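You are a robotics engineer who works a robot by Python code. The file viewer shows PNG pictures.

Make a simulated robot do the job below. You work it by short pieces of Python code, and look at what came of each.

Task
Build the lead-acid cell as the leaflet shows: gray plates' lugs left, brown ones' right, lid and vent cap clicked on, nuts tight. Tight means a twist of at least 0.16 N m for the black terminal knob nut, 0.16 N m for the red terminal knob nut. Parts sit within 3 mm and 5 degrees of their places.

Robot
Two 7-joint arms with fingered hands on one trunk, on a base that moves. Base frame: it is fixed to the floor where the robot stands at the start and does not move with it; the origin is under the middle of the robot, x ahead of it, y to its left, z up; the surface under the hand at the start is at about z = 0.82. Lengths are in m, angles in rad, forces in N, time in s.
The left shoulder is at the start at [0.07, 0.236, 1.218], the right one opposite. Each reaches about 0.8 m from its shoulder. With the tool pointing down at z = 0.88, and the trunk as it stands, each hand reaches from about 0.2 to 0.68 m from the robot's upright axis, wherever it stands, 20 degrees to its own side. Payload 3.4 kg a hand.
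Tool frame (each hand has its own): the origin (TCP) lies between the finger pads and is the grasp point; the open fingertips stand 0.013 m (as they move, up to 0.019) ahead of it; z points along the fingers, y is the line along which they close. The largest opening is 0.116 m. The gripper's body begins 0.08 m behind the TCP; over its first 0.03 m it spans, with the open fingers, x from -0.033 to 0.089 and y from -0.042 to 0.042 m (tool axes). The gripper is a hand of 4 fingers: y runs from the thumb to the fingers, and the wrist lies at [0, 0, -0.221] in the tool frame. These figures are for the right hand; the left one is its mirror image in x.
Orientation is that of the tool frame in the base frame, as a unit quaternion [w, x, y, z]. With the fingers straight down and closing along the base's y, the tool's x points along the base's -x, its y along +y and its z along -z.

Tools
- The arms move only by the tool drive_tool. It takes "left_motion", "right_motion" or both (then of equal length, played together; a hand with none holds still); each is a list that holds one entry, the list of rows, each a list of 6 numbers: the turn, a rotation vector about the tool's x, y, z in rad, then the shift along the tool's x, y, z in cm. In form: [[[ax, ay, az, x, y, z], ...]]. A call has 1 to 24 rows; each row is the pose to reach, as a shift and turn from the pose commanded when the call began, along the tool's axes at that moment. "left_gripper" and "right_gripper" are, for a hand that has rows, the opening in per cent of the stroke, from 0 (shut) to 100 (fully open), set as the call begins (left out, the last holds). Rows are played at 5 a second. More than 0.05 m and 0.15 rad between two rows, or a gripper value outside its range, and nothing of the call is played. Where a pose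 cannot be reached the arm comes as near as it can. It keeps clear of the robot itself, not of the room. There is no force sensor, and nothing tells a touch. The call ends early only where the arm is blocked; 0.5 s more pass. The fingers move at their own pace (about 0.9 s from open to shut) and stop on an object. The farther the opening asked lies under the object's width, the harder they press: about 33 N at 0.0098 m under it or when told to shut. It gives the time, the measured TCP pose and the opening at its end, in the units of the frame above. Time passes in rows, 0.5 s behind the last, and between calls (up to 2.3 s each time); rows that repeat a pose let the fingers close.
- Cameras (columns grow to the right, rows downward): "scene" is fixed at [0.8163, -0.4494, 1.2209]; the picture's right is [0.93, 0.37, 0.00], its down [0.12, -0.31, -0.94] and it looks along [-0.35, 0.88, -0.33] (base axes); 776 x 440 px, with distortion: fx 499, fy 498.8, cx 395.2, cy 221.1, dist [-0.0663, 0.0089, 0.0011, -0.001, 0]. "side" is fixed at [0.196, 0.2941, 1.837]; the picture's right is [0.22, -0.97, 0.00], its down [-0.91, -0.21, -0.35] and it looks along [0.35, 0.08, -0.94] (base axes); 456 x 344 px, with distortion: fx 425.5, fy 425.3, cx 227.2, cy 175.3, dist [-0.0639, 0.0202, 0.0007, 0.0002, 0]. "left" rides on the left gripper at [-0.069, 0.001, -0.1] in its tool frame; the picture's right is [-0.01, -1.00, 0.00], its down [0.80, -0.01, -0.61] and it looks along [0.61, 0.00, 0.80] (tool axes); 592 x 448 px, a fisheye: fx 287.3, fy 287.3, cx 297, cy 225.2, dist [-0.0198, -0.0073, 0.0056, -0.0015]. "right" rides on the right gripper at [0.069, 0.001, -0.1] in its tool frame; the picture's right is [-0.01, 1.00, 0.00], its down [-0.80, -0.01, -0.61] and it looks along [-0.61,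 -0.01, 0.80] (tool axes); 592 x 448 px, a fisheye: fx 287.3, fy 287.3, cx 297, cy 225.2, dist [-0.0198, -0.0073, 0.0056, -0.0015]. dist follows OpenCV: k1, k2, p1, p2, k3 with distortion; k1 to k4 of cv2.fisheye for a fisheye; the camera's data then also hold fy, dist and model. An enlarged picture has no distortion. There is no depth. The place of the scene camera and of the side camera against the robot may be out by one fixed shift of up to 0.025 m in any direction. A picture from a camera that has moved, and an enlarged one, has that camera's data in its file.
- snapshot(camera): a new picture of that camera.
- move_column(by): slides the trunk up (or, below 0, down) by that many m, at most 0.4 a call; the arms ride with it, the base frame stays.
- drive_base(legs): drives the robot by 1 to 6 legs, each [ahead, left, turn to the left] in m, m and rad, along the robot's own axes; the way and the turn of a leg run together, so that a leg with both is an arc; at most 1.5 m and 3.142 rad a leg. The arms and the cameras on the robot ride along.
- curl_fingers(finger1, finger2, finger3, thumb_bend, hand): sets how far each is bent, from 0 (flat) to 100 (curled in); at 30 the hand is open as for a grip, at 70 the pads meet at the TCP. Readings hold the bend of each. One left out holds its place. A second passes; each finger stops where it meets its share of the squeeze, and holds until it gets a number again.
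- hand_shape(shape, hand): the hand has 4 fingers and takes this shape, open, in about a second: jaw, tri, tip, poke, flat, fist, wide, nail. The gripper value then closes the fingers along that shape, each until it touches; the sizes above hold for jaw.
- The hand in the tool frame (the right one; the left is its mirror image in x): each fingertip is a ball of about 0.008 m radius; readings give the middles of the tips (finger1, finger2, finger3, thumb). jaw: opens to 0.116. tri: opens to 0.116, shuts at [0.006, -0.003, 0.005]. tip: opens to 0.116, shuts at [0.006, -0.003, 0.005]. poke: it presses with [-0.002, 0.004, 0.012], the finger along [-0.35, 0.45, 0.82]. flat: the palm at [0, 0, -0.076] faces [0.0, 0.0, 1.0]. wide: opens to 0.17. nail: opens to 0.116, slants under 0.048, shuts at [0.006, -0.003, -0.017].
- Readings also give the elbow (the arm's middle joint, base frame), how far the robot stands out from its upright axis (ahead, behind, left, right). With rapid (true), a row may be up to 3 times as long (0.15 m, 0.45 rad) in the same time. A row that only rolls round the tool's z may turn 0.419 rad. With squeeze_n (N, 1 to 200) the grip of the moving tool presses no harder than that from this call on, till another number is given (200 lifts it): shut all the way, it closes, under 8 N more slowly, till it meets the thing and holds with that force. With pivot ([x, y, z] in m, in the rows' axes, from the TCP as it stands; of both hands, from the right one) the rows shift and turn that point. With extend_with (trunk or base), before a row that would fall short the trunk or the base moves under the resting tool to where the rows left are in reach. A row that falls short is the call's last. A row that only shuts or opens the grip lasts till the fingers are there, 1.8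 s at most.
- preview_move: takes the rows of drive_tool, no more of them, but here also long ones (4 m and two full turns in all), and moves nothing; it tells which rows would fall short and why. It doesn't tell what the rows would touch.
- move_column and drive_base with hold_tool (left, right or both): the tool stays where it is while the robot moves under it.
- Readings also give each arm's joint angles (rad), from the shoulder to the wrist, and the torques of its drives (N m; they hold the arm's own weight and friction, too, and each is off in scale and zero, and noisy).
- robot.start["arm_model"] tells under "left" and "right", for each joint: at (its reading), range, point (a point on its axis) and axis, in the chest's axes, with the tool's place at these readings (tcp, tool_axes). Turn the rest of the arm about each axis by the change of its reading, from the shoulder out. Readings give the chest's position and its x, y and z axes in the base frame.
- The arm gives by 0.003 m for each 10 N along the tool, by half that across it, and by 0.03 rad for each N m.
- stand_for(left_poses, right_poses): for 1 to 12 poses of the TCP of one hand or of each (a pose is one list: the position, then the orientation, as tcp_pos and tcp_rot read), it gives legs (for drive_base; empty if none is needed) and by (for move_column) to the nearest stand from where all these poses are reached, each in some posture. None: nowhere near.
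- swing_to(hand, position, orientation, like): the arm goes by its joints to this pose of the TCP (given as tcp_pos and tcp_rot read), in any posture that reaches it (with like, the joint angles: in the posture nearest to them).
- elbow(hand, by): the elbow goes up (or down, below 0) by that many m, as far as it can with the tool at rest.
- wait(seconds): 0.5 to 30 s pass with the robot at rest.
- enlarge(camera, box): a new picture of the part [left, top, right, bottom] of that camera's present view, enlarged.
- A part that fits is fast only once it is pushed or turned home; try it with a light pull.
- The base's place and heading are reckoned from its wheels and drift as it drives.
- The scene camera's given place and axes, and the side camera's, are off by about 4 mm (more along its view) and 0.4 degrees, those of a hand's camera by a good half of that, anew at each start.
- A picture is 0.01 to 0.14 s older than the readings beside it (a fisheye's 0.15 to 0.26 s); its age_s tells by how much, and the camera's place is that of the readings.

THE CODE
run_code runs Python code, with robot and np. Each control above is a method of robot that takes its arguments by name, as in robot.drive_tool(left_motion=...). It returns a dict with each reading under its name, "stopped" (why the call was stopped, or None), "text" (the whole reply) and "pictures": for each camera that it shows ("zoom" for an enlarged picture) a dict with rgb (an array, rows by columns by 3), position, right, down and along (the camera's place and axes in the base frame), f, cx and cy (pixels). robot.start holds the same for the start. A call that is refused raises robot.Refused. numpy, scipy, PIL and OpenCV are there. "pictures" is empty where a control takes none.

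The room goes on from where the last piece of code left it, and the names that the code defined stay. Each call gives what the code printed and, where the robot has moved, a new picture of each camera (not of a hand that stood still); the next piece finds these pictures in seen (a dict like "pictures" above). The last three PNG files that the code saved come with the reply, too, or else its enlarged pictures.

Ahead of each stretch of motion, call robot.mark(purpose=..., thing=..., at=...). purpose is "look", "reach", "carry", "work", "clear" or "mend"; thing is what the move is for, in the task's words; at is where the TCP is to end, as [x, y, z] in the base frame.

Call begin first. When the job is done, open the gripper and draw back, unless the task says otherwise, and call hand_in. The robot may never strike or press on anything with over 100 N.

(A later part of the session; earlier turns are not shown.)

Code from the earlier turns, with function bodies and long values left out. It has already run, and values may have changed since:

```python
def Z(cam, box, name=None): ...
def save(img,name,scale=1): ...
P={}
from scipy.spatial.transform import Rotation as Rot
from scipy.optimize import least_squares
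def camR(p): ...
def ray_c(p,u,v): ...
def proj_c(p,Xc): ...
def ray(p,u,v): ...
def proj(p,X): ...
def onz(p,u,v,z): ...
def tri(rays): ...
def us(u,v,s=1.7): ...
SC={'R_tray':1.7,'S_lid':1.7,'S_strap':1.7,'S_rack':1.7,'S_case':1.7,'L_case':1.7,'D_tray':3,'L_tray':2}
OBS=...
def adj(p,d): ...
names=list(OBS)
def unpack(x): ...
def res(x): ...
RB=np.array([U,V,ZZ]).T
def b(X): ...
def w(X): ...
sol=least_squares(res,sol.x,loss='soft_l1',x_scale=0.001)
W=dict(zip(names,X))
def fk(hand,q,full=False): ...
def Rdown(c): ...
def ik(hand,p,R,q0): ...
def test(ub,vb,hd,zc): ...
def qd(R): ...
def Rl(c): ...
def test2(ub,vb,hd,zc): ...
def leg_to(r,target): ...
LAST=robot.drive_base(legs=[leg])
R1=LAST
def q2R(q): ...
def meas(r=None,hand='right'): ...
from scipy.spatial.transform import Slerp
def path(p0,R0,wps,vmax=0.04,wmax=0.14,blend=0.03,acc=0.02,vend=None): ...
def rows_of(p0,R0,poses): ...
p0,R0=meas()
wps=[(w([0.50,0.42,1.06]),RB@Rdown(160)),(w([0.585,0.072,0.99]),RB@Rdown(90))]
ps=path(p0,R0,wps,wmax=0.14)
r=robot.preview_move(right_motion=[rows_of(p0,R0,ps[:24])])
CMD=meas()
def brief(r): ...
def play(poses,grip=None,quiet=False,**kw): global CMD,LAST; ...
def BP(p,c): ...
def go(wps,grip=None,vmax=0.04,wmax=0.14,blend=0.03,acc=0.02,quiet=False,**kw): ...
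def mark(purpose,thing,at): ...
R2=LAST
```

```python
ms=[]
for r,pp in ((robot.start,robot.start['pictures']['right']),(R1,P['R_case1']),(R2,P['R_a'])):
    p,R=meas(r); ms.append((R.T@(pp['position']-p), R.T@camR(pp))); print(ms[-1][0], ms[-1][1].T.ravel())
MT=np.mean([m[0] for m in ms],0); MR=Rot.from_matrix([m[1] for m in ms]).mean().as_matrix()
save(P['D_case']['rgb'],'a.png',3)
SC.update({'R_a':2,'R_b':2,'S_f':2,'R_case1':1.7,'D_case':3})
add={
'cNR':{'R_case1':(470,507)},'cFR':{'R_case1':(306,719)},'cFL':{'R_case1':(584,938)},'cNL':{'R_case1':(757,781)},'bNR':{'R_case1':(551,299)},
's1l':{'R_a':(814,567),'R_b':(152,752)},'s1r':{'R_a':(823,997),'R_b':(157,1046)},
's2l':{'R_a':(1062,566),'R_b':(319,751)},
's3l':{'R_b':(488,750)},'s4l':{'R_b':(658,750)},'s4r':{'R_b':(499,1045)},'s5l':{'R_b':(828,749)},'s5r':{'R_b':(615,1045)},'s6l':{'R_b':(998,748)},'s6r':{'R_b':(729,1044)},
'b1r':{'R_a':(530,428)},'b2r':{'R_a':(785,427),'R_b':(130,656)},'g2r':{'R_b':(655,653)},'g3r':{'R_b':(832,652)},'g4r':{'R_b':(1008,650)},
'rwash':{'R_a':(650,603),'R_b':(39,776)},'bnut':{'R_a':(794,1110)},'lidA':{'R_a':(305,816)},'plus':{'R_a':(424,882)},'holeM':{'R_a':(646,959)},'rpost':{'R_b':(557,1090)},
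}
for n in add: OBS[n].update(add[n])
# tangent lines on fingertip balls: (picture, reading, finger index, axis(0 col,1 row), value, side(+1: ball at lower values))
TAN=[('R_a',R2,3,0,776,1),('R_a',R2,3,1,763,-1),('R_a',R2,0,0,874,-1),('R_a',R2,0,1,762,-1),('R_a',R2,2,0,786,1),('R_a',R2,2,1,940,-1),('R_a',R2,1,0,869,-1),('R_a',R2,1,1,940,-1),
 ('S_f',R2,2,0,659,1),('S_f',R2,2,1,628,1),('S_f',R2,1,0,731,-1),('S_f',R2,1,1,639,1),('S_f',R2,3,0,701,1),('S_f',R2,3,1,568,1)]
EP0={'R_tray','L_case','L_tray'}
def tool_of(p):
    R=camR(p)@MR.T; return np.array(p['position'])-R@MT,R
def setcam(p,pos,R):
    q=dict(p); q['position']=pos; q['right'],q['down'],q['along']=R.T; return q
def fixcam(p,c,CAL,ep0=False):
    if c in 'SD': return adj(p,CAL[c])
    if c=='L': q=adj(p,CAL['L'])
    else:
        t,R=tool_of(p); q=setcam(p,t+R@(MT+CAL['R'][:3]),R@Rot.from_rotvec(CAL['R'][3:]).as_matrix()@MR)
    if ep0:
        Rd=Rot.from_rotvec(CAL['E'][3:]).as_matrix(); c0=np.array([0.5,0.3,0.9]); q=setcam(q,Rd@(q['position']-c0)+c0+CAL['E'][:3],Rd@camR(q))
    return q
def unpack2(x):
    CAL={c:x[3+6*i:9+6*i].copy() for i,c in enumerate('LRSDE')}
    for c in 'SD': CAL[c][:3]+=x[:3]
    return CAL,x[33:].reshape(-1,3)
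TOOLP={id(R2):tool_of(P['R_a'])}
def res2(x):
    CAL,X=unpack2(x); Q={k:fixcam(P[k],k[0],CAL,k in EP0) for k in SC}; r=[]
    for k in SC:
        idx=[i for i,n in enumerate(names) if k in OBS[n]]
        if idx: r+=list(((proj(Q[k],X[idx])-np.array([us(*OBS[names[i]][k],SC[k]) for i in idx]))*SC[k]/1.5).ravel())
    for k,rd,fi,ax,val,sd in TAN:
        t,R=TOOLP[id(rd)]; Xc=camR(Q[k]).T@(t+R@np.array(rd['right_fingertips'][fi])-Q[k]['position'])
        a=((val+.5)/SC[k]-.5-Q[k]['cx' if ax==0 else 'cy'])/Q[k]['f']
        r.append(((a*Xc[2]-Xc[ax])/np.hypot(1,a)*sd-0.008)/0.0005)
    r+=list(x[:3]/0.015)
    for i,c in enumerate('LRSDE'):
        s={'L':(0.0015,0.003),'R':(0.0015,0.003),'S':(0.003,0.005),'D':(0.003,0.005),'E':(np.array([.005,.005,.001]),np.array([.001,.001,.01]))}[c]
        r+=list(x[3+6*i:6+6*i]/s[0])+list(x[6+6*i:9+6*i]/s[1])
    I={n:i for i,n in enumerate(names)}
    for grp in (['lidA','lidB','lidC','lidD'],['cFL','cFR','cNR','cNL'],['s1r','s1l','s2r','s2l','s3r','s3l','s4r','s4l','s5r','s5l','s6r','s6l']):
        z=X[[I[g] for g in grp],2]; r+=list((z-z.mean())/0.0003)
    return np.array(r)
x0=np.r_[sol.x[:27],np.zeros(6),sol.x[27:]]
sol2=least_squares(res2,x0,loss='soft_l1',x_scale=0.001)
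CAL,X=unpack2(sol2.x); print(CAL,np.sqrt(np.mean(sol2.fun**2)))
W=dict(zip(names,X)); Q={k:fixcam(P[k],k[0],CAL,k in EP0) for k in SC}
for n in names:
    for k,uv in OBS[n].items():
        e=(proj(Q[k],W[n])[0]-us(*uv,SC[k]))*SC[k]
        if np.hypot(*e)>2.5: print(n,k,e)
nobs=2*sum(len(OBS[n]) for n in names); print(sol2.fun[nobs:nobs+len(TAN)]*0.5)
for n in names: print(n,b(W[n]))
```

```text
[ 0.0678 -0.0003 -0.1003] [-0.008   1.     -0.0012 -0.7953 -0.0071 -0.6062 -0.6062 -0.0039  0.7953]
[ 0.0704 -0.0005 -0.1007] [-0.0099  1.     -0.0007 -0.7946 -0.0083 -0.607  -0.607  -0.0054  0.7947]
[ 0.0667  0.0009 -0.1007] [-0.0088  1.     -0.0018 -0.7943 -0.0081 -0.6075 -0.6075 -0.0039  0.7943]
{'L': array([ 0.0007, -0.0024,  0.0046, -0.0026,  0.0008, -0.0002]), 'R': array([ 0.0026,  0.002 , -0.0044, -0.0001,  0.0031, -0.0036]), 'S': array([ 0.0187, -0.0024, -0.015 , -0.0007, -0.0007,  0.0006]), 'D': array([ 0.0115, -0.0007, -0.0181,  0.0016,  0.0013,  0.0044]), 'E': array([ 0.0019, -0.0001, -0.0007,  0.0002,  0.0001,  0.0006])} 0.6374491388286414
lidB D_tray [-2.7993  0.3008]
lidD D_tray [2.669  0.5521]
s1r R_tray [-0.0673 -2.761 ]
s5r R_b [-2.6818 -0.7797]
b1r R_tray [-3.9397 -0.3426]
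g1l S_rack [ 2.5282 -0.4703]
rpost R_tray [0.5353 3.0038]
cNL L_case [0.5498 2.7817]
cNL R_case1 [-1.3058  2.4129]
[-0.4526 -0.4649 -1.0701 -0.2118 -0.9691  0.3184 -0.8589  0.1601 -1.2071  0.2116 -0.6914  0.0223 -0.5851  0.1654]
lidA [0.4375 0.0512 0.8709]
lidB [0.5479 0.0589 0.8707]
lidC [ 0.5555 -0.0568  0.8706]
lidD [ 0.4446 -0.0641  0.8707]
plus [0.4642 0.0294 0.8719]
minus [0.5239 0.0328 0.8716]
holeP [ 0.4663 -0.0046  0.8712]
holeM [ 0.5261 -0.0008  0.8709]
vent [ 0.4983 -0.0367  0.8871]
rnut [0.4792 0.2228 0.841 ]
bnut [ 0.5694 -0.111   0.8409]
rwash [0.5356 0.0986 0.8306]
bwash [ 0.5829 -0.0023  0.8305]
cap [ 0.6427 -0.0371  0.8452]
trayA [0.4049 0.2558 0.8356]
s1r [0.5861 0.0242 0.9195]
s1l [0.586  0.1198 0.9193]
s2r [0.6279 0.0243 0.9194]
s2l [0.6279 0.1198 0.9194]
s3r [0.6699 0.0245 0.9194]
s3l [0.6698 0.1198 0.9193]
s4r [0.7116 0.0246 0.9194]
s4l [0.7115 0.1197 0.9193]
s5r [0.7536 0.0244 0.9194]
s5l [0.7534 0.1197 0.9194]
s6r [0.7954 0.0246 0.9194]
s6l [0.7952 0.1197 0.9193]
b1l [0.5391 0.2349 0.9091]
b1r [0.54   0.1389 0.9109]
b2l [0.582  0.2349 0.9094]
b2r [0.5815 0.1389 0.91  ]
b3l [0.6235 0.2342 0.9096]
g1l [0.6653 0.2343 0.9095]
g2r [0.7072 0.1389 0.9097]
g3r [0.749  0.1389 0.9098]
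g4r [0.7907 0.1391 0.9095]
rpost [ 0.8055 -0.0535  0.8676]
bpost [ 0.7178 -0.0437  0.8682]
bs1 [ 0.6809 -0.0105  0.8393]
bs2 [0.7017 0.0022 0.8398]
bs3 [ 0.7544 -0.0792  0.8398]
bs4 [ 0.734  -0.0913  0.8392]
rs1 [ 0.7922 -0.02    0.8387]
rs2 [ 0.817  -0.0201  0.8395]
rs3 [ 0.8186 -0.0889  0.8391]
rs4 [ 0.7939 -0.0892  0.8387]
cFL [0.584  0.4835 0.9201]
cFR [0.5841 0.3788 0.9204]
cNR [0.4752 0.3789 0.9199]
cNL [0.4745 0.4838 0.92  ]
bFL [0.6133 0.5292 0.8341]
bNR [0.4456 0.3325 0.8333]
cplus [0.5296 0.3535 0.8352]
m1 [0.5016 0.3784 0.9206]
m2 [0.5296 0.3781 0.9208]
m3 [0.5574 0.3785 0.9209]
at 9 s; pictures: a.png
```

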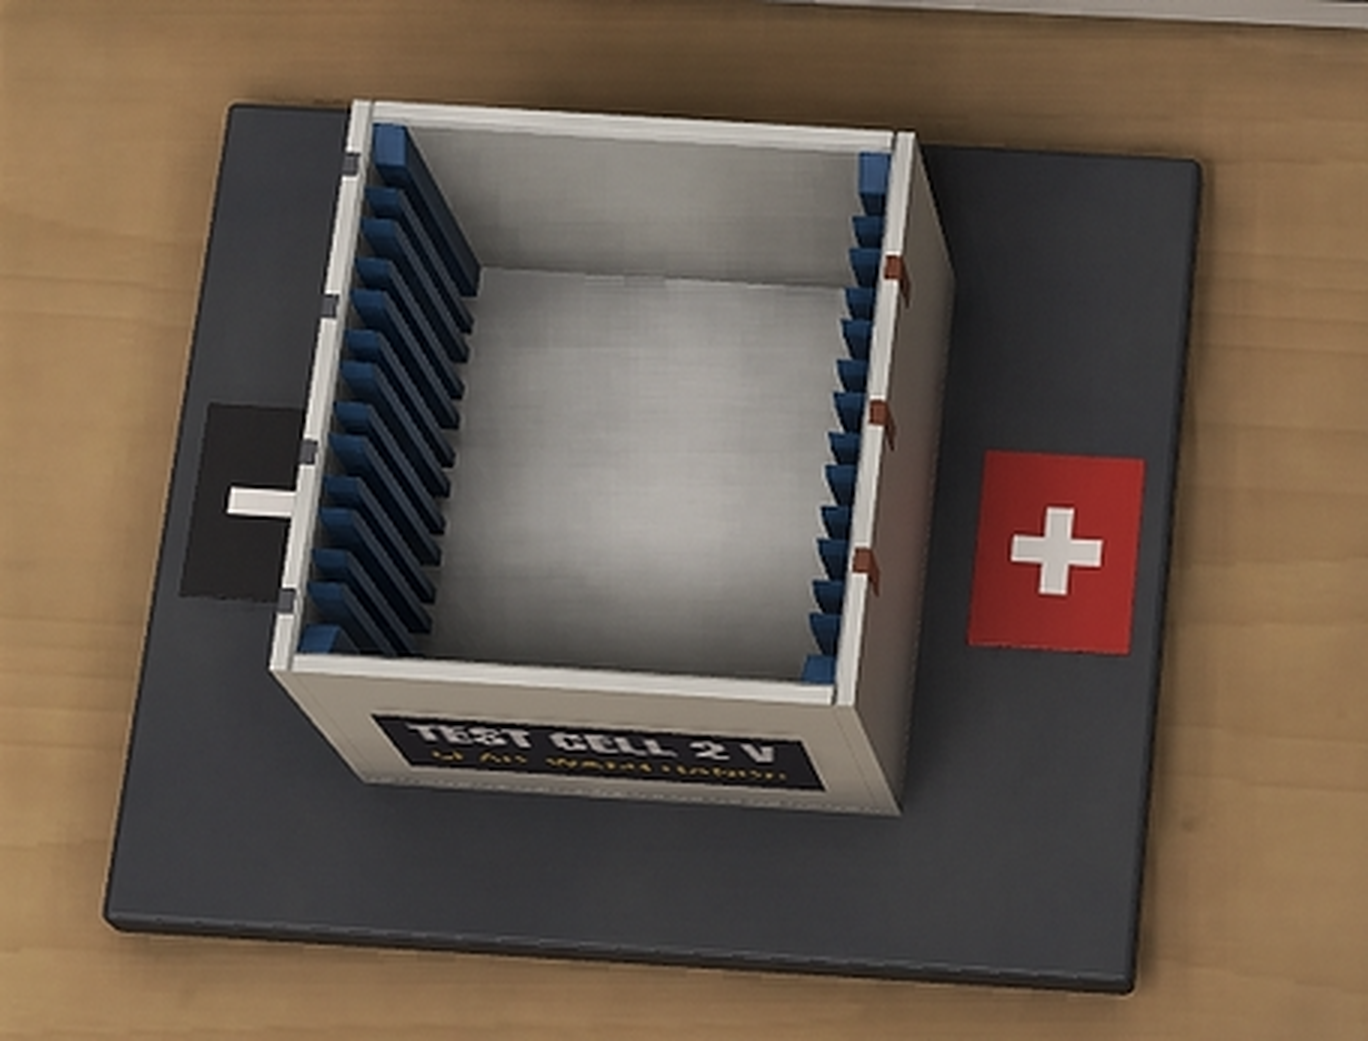

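```python
LOG=[]
def fkw(r):
    p,R=fk('right',r['right_joint angles']); C=np.array(r['chest axes']).T
    return np.array(r['chest position'])+C@p, C@R
def log(r):
    pc=r['pictures'].get('right'); e=dict(cmd=CMD,tcp=meas(r),cam=tool_of(pc) if pc else None,fk=fkw(r),t=r['time_s']); LOG.append(e)
    f=lambda a: np.round(b(a[0]-CMD[0])*1000,1).tolist()+np.round(b(Rot.from_matrix(a[1]@CMD[1].T).as_rotvec())*1000,1).tolist()
    print('  minus cmd: tcp',f(e['tcp']),'cam',f(e['cam']) if pc else None,'fk',f(e['fk']))
log(R2)
print(b(tool_of(P['R_a'])[0]))
off=b(CMD[0]-tool_of(P['R_a'])[0]); print(off)
go([(np.array([0.586,0.072,0.9184])+off,90)],vmax=0.02,acc=0.01); log(LAST)
P['g1']=Z('right',[220,100,370,250]); P['g1s']=Z('scene',[330,215,430,295])
save(P['g1']['rgb'],'a.png',1.5); save(P['g1s']['rgb'],'b.png',1.5)
```

```text
minus cmd: tcp [-0.0, -2.7, -1.9, 1.8, 4.1, 0.3] cam None fk [0.8, -7.0, -1.7, 5.1, 2.6, -1.2]
[0.5879 0.0676 0.9483]
[-0.0009  0.0044  0.0017]
t 10.4 stop None tcp [0.5848 0.0733 0.9181] c 90.02 zax [-0.0026  0.003  -1.    ] gap 0.0158 q [1.506, 2.145, -1.794, 2.183, 1.44, -1.323, 1.014] tq [-0.26, 0.96, 3.74, 1.82, 0.12, -0.15, -0.11] elb [ 0.4041 -0.1584  1.2177] chest z 1.2175
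  minus cmd: tcp [-0.3, -3.2, -2.0, 3.0, 2.6, 0.3] cam None fk [0.8, -6.8, -0.6, 4.3, 2.0, -0.6]
at 10 s; pictures: scene, right, side, a.png, b.png
```

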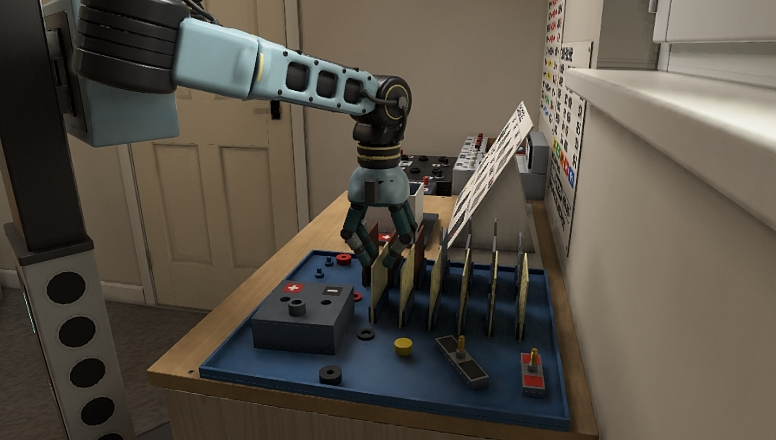

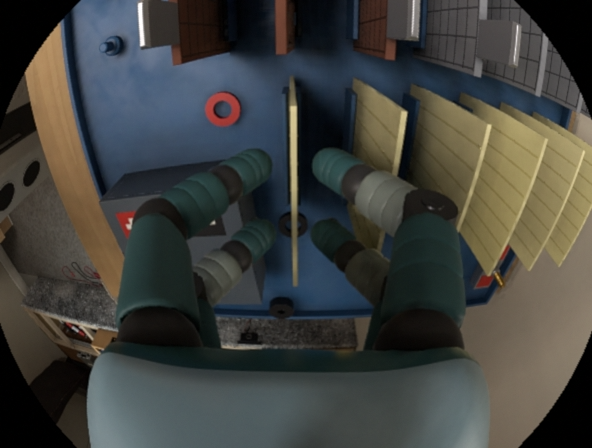

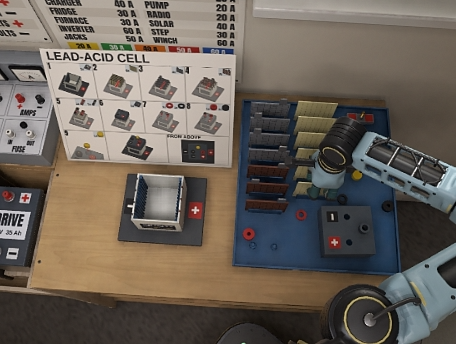

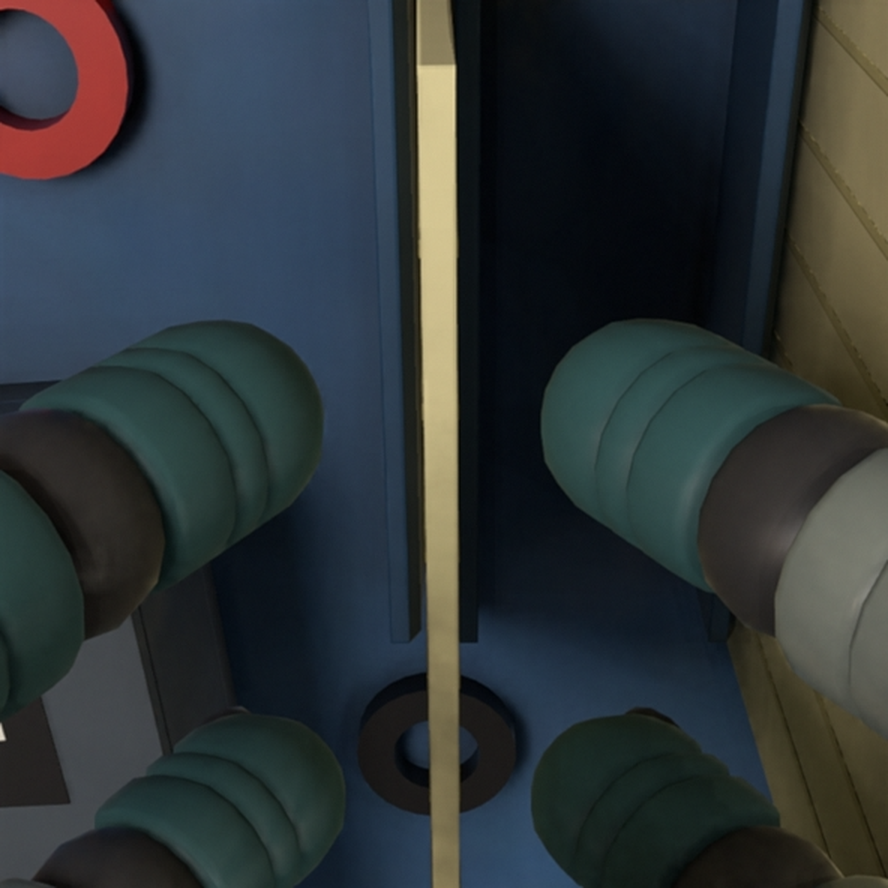

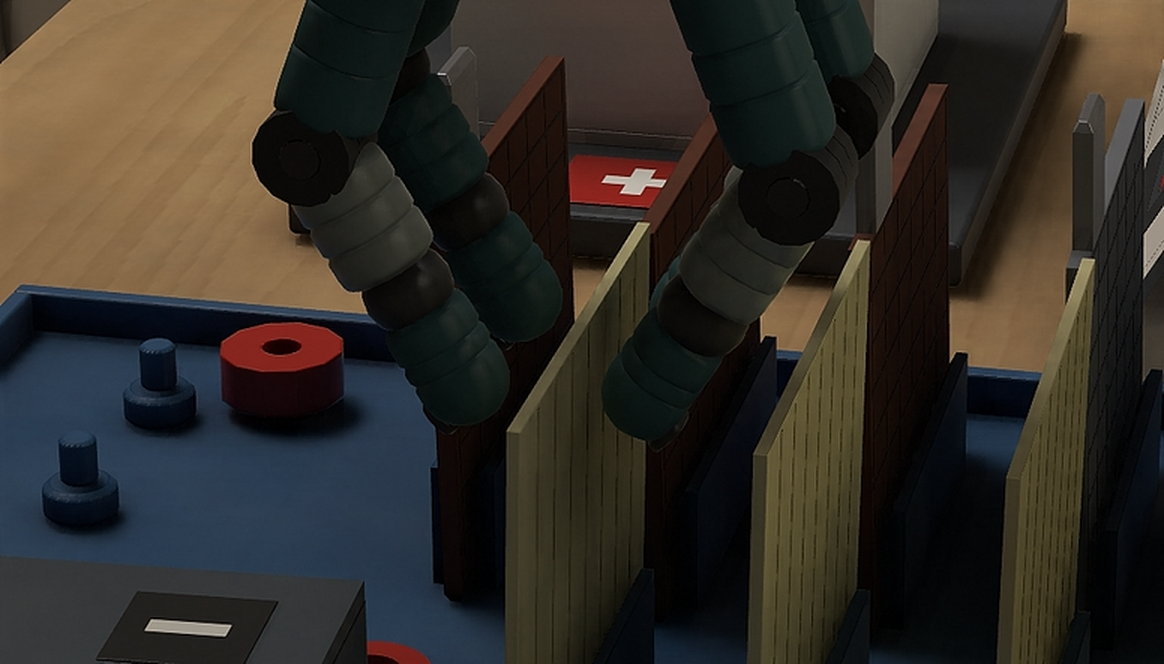

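```python
print(b(tool_of(P['g1'])[0]), b(tool_of(P['g1'])[0]-CMD[0]))
CC=np.array([0.5295,0.4313,0.920])
def cb(): return b(CMD[0])
pc=cb(); tgt=np.array([CC[0]-0.035,CC[1],1.020])+np.array([0,0.003,0.002])
mark('carry','separator',[tgt[0],tgt[1],0.945])
poses=[CMD]+path(*CMD,[BP(pc+[0,0,0.035],90)],vmax=0.02,acc=0.01)[:-1]
ps=path(*CMD,[BP(pc+[0,0,0.125],90),BP([0.52,0.33,1.045],90),BP([tgt[0],tgt[1],1.04],90),BP(tgt,90)],vmax=0.042,acc=0.012,blend=0.025)
print(len(ps))
play([CMD]+ps,grip=0,squeeze_n=15)
H=Z('right',[190,40,400,330]); P['h1']=H
def box_around(cam,Xb,hw,hh):
    p=adj(robot.start['pictures'][cam],CAL['S' if cam=='scene' else 'D']); u,v=proj(p,w(Xb))[0]; return [int(u-hw),int(v-hh),int(u+hw),int(v+hh)]
P['h1s']=Z('scene',box_around('scene',CC+[0,0,0.04],60,50)); P['h1d']=Z('side',box_around('side',CC+[-0.01,0,0.0],42,36))
print(b(tool_of(H)[0]), b(tool_of(H)[0]-CMD[0])); print(LAST['right_fingertips'])
save(H['rgb'],'a.png',2); save(P['h1s']['rgb'],'b.png',2); save(P['h1d']['rgb'],'c.png',3)
```

```text
[0.586  0.0739 0.9177] [ 0.0009 -0.0025 -0.0024]
16
t 15.2 stop None tcp [0.4948 0.4318 1.0229] c 90.02 zax [-0.0026  0.003  -1.    ] gap 0.0 q [1.538, 0.885, -1.447, 1.765, 1.569, -1.667, 1.841] tq [15.63, 0.73, 4.52, 1.11, -0.08, 0.04, -0.14] elb [0.5473 0.1336 1.2155] chest z 1.2193
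[0.4956 0.431  1.0231] [ 0.0011 -0.0033  0.0011]
[[0.0197, 0.0079, 0.0038], [-0.0188, 0.0075, 0.0038], [-0.0198, -0.0053, 0.0043], [0.0188, -0.005, 0.004]]
at 15 s; pictures: scene, right, side, a.png, b.png, c.png
```

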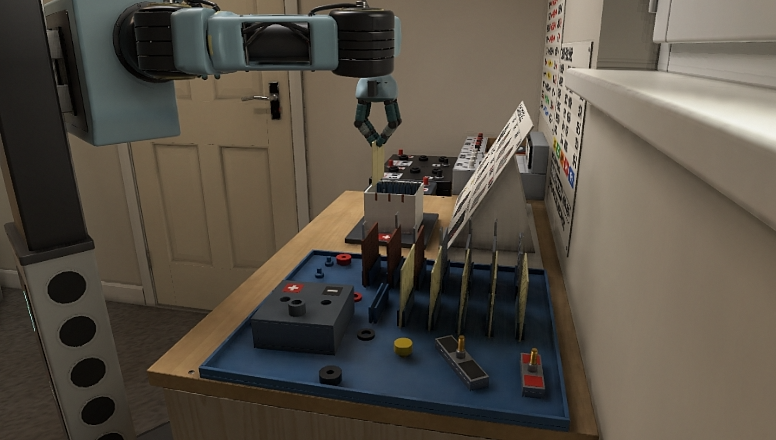

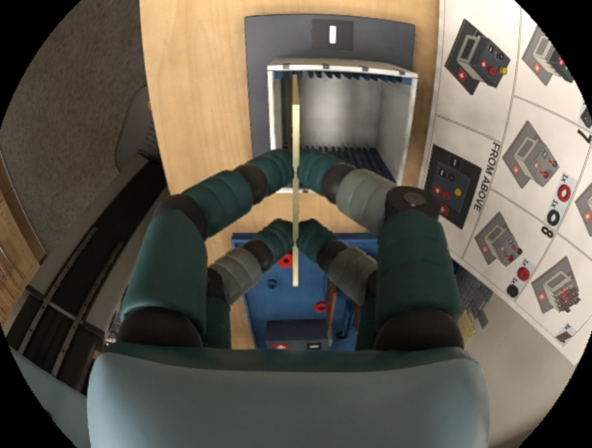

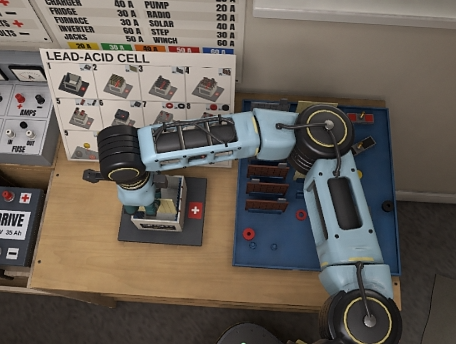

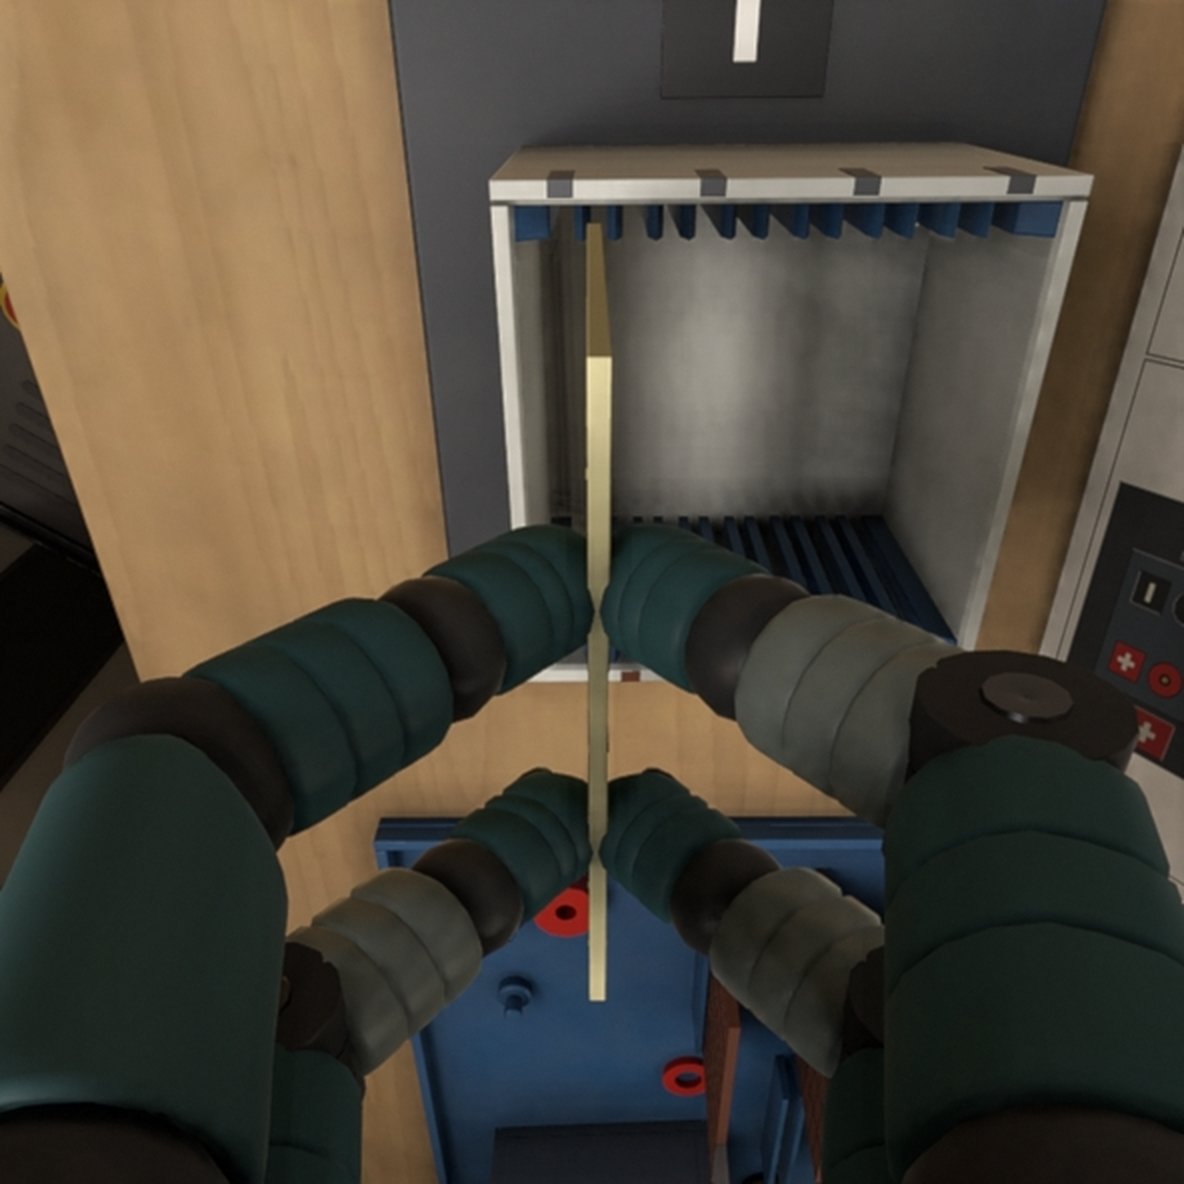

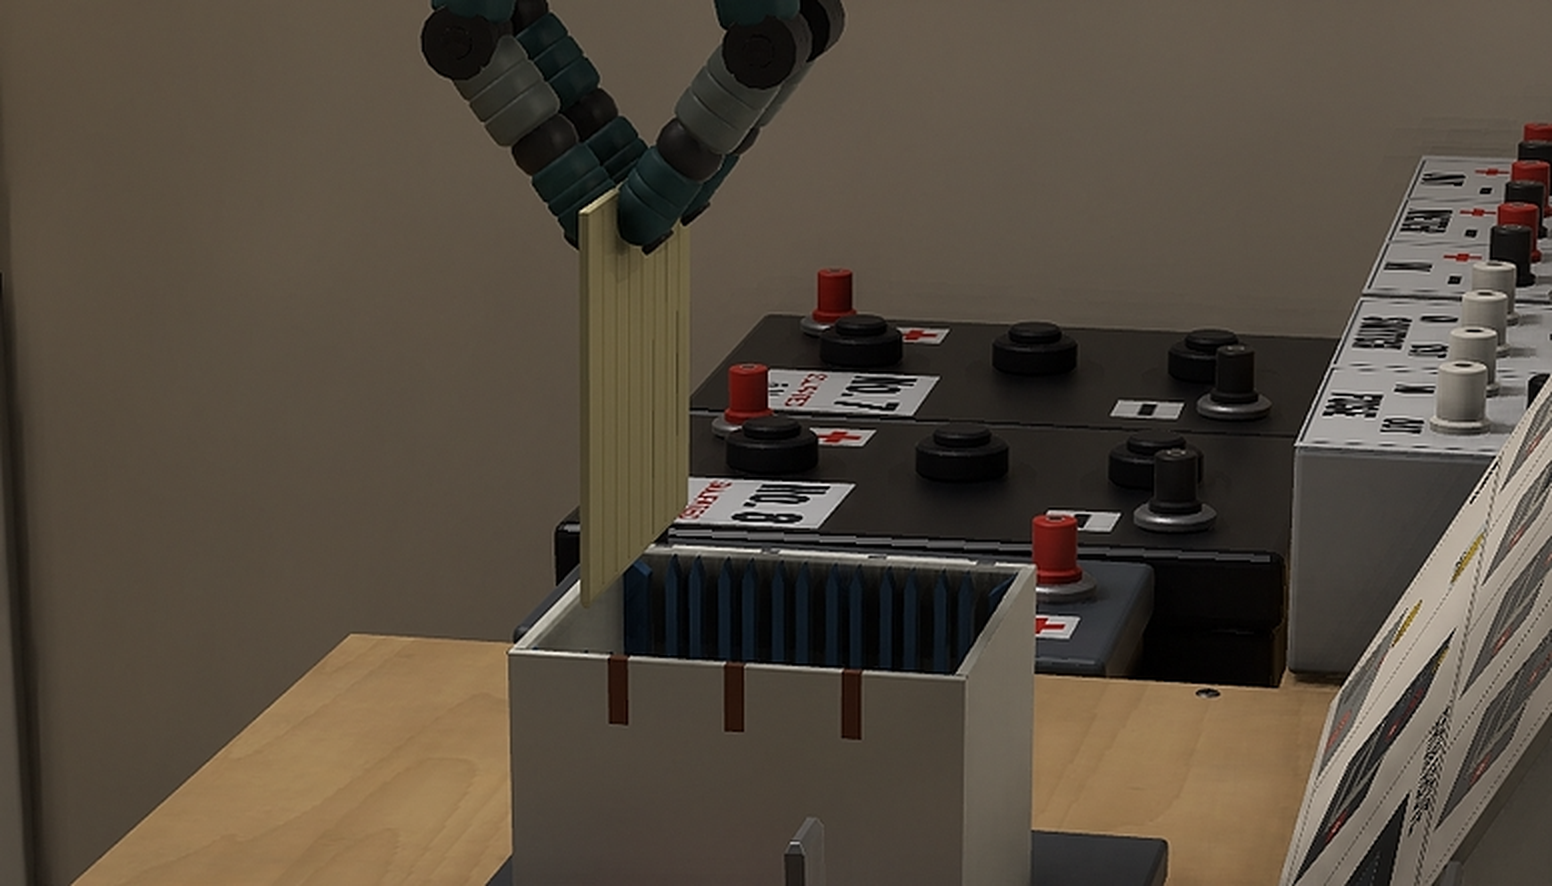

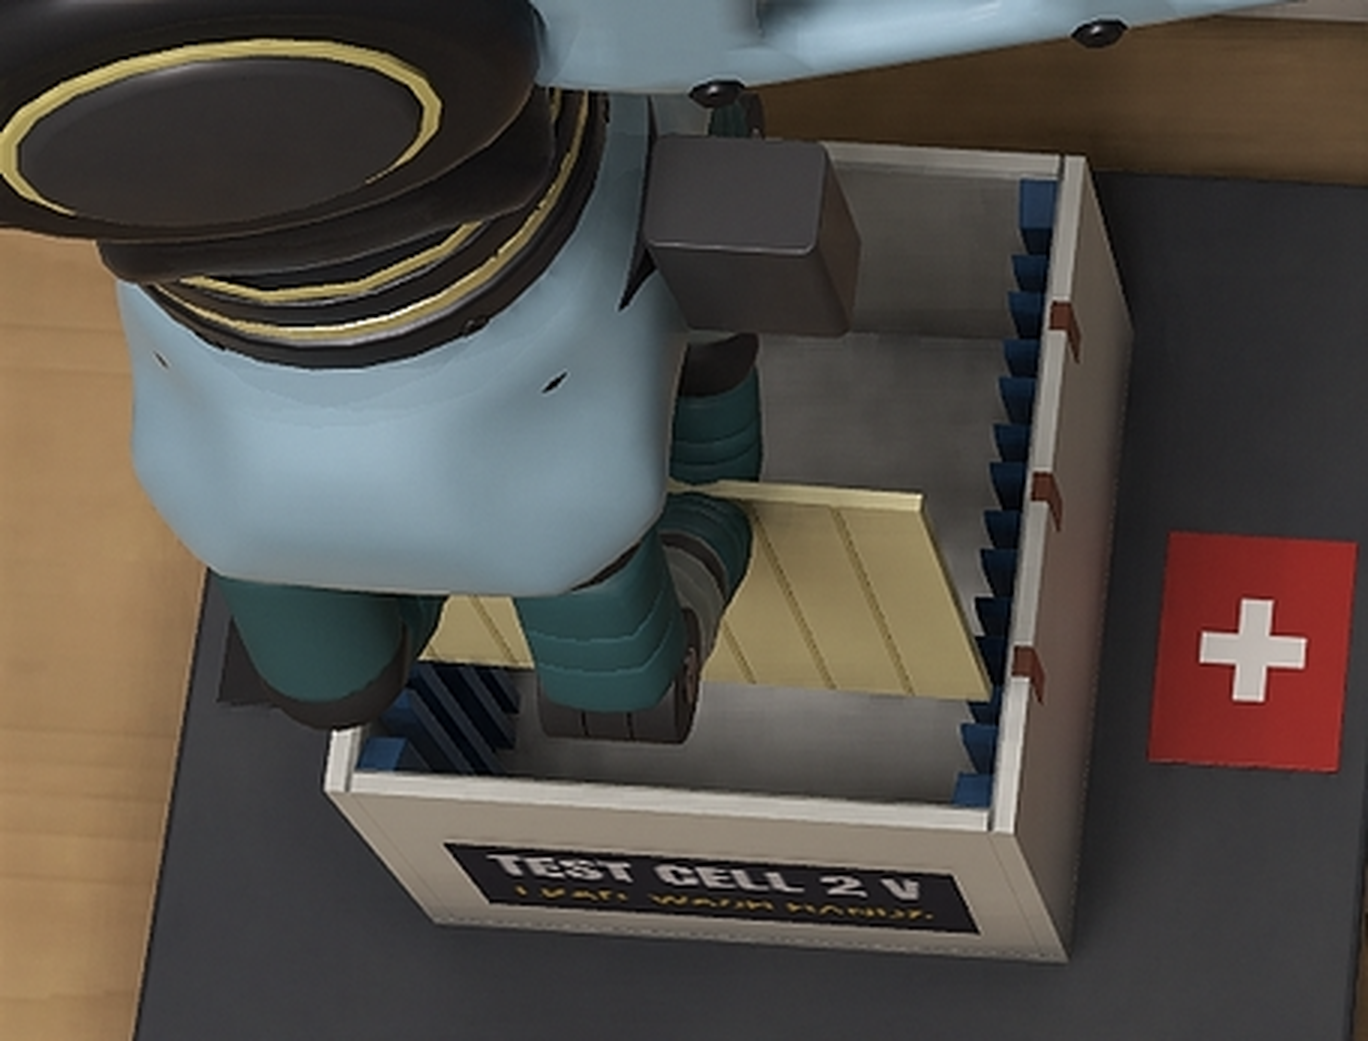

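```python
for k_,k2,s in (('R_h1','h1',2),('S_h1','h1s',2),('D_h1','h1d',3)): P[k_]=P[k2]; SC[k_]=s
add={'cNL':{'D_case':(269,668),'R_h1':(489,181),'D_h1':(326,789)},'cFL':{'D_case':(353,99),'R_h1':(1092,175),'S_h1':(1035,566)},'cFR':{'D_case':(915,132),'S_h1':(965,677),'D_h1':(1085,157)},'cNR':{'D_case':(853,705),'S_h1':(510,651),'D_h1':(1014,833)},
'cplus':{'D_case':(1056,551),'D_h1':(1252,650)},'rnut':{'R_h1':(566,912)},'rwash':{'R_h1':(685,1077)},'trayA':{'R_h1':(380,819)},
'htr':{'R_h1':(598,1000),'S_h1':(585,210),'D_h1':(921,500)},'hbr':{'S_h1':(585,605),'D_h1':(991,697)},'hbl':{'R_h1':(594,224),'S_h1':(685,513)}}
for n in add:
    OBS.setdefault(n,{}).update(add[n])
names=list(OBS)
Qn={k:fixcam(P[k],k[0],CAL,k in EP0) for k in SC}
X0=np.array([W[n] if n in W else tri([ray(Qn[k],*us(*uv,SC[k])) for k,uv in OBS[n].items()])[0] for n in names])
HV={'R_a':0,'R_b':0,'R_case1':1,'R_h1':2}   # per-rest pose noise
def unpack3(x):
    CAL={c:x[3+6*i:9+6*i].copy() for i,c in enumerate('LRSDE')}
    for c in 'SD': CAL[c][:3]+=x[:3]
    nh=max(HV.values())+1
    return CAL,x[33:33+6*nh].reshape(-1,6),x[33+6*nh:].reshape(-1,3)
def cams3(CAL,N):
    Q={k:fixcam(P[k],k[0],CAL,k in EP0) for k in SC}
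    for k in HV: Q[k]=adj(Q[k],N[HV[k]])
    return Q
def res3(x):
    CAL,N,X=unpack3(x); Q=cams3(CAL,N); r=[]
    for k in SC:
        idx=[i for i,n in enumerate(names) if k in OBS[n]]
        if idx: r+=list(((proj(Q[k],X[idx])-np.array([us(*OBS[names[i]][k],SC[k]) for i in idx]))*SC[k]/1.2).ravel())
    for k,rd,fi,ax,val,sd in TAN:
        t,R=TOOLP[id(rd)]; Rn=Rot.from_rotvec(N[0][3:]).as_matrix(); c=np.array(P['R_a']['position'])
        Xw=Rn@(t+R@np.array(rd['right_fingertips'][fi])-c)+c+N[0][:3]
        Xc=camR(Q[k]).T@(Xw-Q[k]['position'])
        a=((val+.5)/SC[k]-.5-Q[k]['cx' if ax==0 else 'cy'])/Q[k]['f']
        r.append(((a*Xc[2]-Xc[ax])/np.hypot(1,a)*sd-(0.0072 if ax==0 else 0.0078))/0.0005)
    r+=list(x[:3]/0.015)+list((N/np.array([.0008]*3+[.002]*3)).ravel())
    for i,c in enumerate('LRSDE'):
        s={'L':(0.002,0.003),'R':(0.002,0.003),'S':(0.003,0.005),'D':(0.003,0.005),'E':(np.array([.005,.005,.001]),np.array([.002,.002,.01]))}[c]
        r+=list(x[3+6*i:6+6*i]/s[0])+list(x[6+6*i:9+6*i]/s[1])
    I={n:i for i,n in enumerate(names)}
    for grp in (['lidA','lidB','lidC','lidD'],['cFL','cFR','cNR','cNL'],['s1r','s1l','s2r','s2l','s3r','s3l','s4r','s4l','s5r','s5l','s6r','s6l']):
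        z=X[[I[g] for g in grp],2]; r+=list((z-z.mean())/0.0003)
    return np.array(r)
sol3=least_squares(res3,np.r_[sol2.x[:33],np.zeros(18),X0.ravel()],loss='soft_l1',x_scale=0.001)
CAL,N,X=unpack3(sol3.x); print(CAL,N,np.sqrt(np.mean(sol3.fun**2)))
W=dict(zip(names,X)); Q=cams3(CAL,N)
for n in names:
    for k,uv in OBS[n].items():
        e=(proj(Q[k],W[n])[0]-us(*uv,SC[k]))*SC[k]
        if np.hypot(*e)>2.5: print(n,k,e)
for n in ['s1r','s1l','s6r','s6l','cFL','cFR','cNR','cNL','m1','m2','m3','htr','hbr','hbl']: print(n,b(W[n]))
zr=np.mean([W[n][2] for n in ['cFL','cFR','cNR','cNL']])
for uv in [(561,183),(711,182),(862,181),(1013,180),(700,200),(700,206)]: print(uv,b(onz(Q['R_h1'],*us(*uv,2),zr)))
print('top near',b(onz(Q['R_h1'],*us(599,356,2),W['htr'][2])))
P['h1z']=Z('right',[265,50,345,130]); save(P['h1z']['rgb'],'a.png',1.5)
```

```text
{'L': array([ 0.0012, -0.0031,  0.005 , -0.0021,  0.001 , -0.0009]), 'R': array([ 0.0027,  0.002 , -0.0048,  0.0003,  0.0027, -0.0024]), 'S': array([ 0.0177, -0.0028, -0.0143, -0.0008, -0.0011, -0.0009]), 'D': array([ 0.0129,  0.0007, -0.016 ,  0.0017,  0.0026,  0.0015]), 'E': array([ 0.0018,  0.0004, -0.0006,  0.0008, -0.0001, -0.0003])} [[ 0.0001 -0.      0.0003  0.001  -0.0003 -0.0009]
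 [ 0.0004  0.0001  0.0003 -0.0002  0.      0.0009]
 [-0.0008 -0.0001 -0.0002  0.      0.0013 -0.0007]] 1.0004294907027405
lidB D_tray [-2.5909  0.4126]
lidD D_tray [2.6674 0.3258]
cap R_tray [0.5006 2.4734]
trayA R_h1 [-4.4869 18.4307]
s1r R_tray [-0.0417 -2.6479]
s5r R_b [-2.6906 -0.684 ]
b1r R_tray [-3.8042 -0.3511]
b3l S_rack [ 2.5671 -0.0703]
g1l S_rack [ 2.6959 -0.5824]
rpost R_tray [0.4766 3.2102]
bs2 D_tray [ 0.1196 -2.67  ]
bs3 D_tray [ 0.2251 -2.6594]
cFL R_case1 [3.092  0.3596]
cNL R_case1 [-2.9004  2.5637]
s1r [0.586  0.0243 0.92  ]
s1l [0.5862 0.1199 0.9198]
s6r [0.7955 0.0243 0.92  ]
s6l [0.7954 0.1194 0.9199]
cFL [0.5848 0.4836 0.9204]
cFR [0.5847 0.3785 0.921 ]
cNR [0.4757 0.3787 0.9204]
cNL [0.4757 0.4835 0.9205]
m1 [0.5022 0.3783 0.921 ]
m2 [0.5302 0.378  0.9213]
m3 [0.558  0.3784 0.9214]
htr [0.4953 0.3818 1.0251]
hbr [0.4934 0.3826 0.9317]
hbl [0.4948 0.4777 0.9305]
(561, 183) [0.4887 0.483  0.9206]
(711, 182) [0.516  0.483  0.9206]
(862, 181) [0.5434 0.483  0.9206]
(1013, 180) [0.5707 0.483  0.9206]
(700, 200) [0.5141 0.4802 0.9206]
(700, 206) [0.5142 0.4793 0.9206]
top near [0.4962 0.4779 1.0251]
at 15 s; pictures: a.png
```

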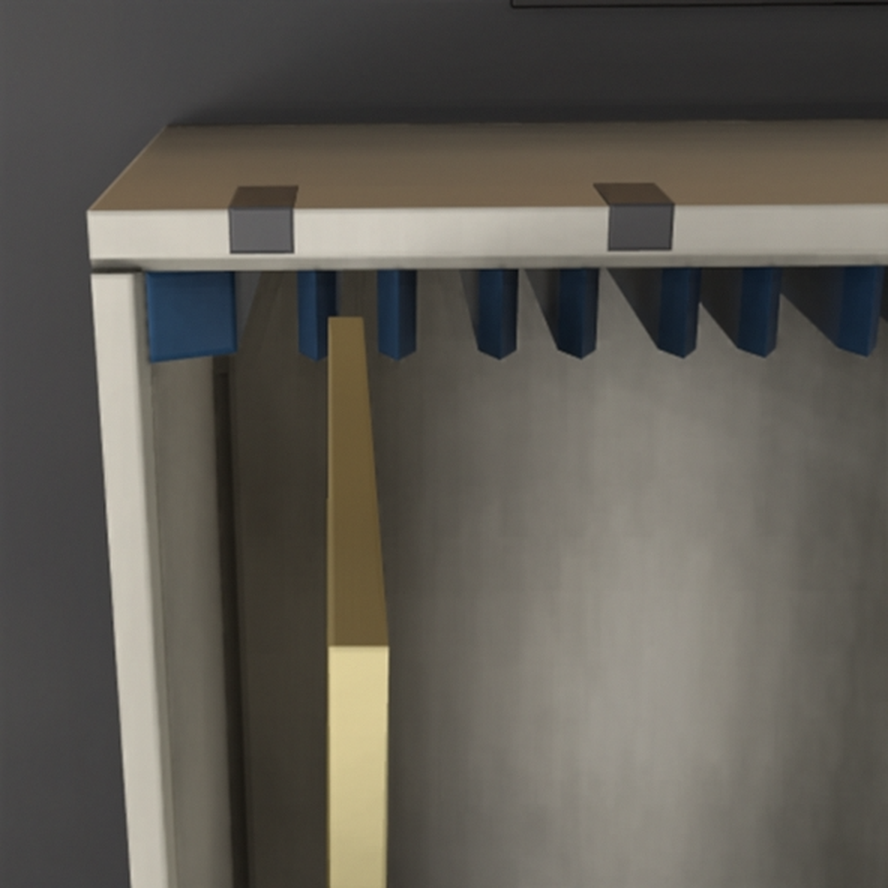

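```python
CC=np.array([0.5299,0.4311,0.9206]); PITCH=0.00686
def plate_pose(tl,tr,bl,br):
    y=(tl-tr)+(bl-br); y/=np.linalg.norm(y); z=(tl-bl)+(tr-br); z/=np.linalg.norm(z)
    x=np.cross(y,z); x/=np.linalg.norm(x); y=np.cross(z,x)
    return (bl+br)/2,np.array([x,y,z]).T
def cmdb(): return b(CMD[0]),RB.T@CMD[1]
def held_to(pp,Rp,pt,Rt=np.eye(3)):
    p,R=cmdb(); dR=Rt@Rp.T; return (pt+dR@(p-pp),dR@R)
tl=b(onz(Q['R_h1'],*us(599,356,2),W['htr'][2]))
pp,Rp=plate_pose(tl,b(W['htr']),b(W['hbl']),b(W['hbr'])); print(pp,np.degrees(Rot.from_matrix(Rp).as_rotvec()))
def insert_poses(pp,Rp,u,zend,v=None):
    v=CC[1] if v is None else v
    zs=[CC[2]+0.005,CC[2]+0.001,CC[2]-0.004,CC[2]-0.011]
    z=zs[-1]; st=0.011
    while z-zend>1e-4:
        st=min(st+0.003,0.016,max(0.005,(z-zend)*0.6)); z=max(zend,z-st); zs.append(z)
    return [BP(*held_to(pp,Rp,np.array([u,v,z]))) for z in zs]
ps=insert_poses(pp,Rp,CC[0]-5*PITCH,0.848); print(len(ps),b(ps[0][0]),b(ps[-1][0]))
play(ps)
def look3(tag):
    P[tag]=Z('right',[190,40,400,330]); P[tag+'s']=Z('scene',box_around('scene',CC+[0,0,0.01],50,36)); P[tag+'d']=Z('side',box_around('side',CC+[-0.01,0,0.0],42,36))
    print('cam tool',b(tool_of(P[tag])[0]),'minus cmd',b(tool_of(P[tag])[0]-CMD[0]))
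    save(P[tag]['rgb'],'a.png',1.5); save(P[tag+'s']['rgb'],'b.png',1.5)
look3('i1')
```

```text
[0.4941 0.4302 0.9311] [ 0.1941  0.9901 -0.7363]
10 [0.4944 0.4355 1.0165] [0.4944 0.4355 0.9389]
t 17.8 stop None tcp [0.494  0.4327 0.9383] c 90.59 zax [ 0.0152 -0.0054 -0.9999] gap 0.0 q [1.398, 0.873, -1.534, 1.752, 1.428, -1.503, 1.836] tq [14.33, 1.68, 3.53, 1.83, 0.04, -0.77, -0.08] elb [0.545  0.1316 1.1893] chest z 1.2205
cam tool [0.4952 0.4323 0.9399] minus cmd [ 0.0008 -0.0032  0.0011]
at 18 s; pictures: scene, right, side, a.png, b.png
```

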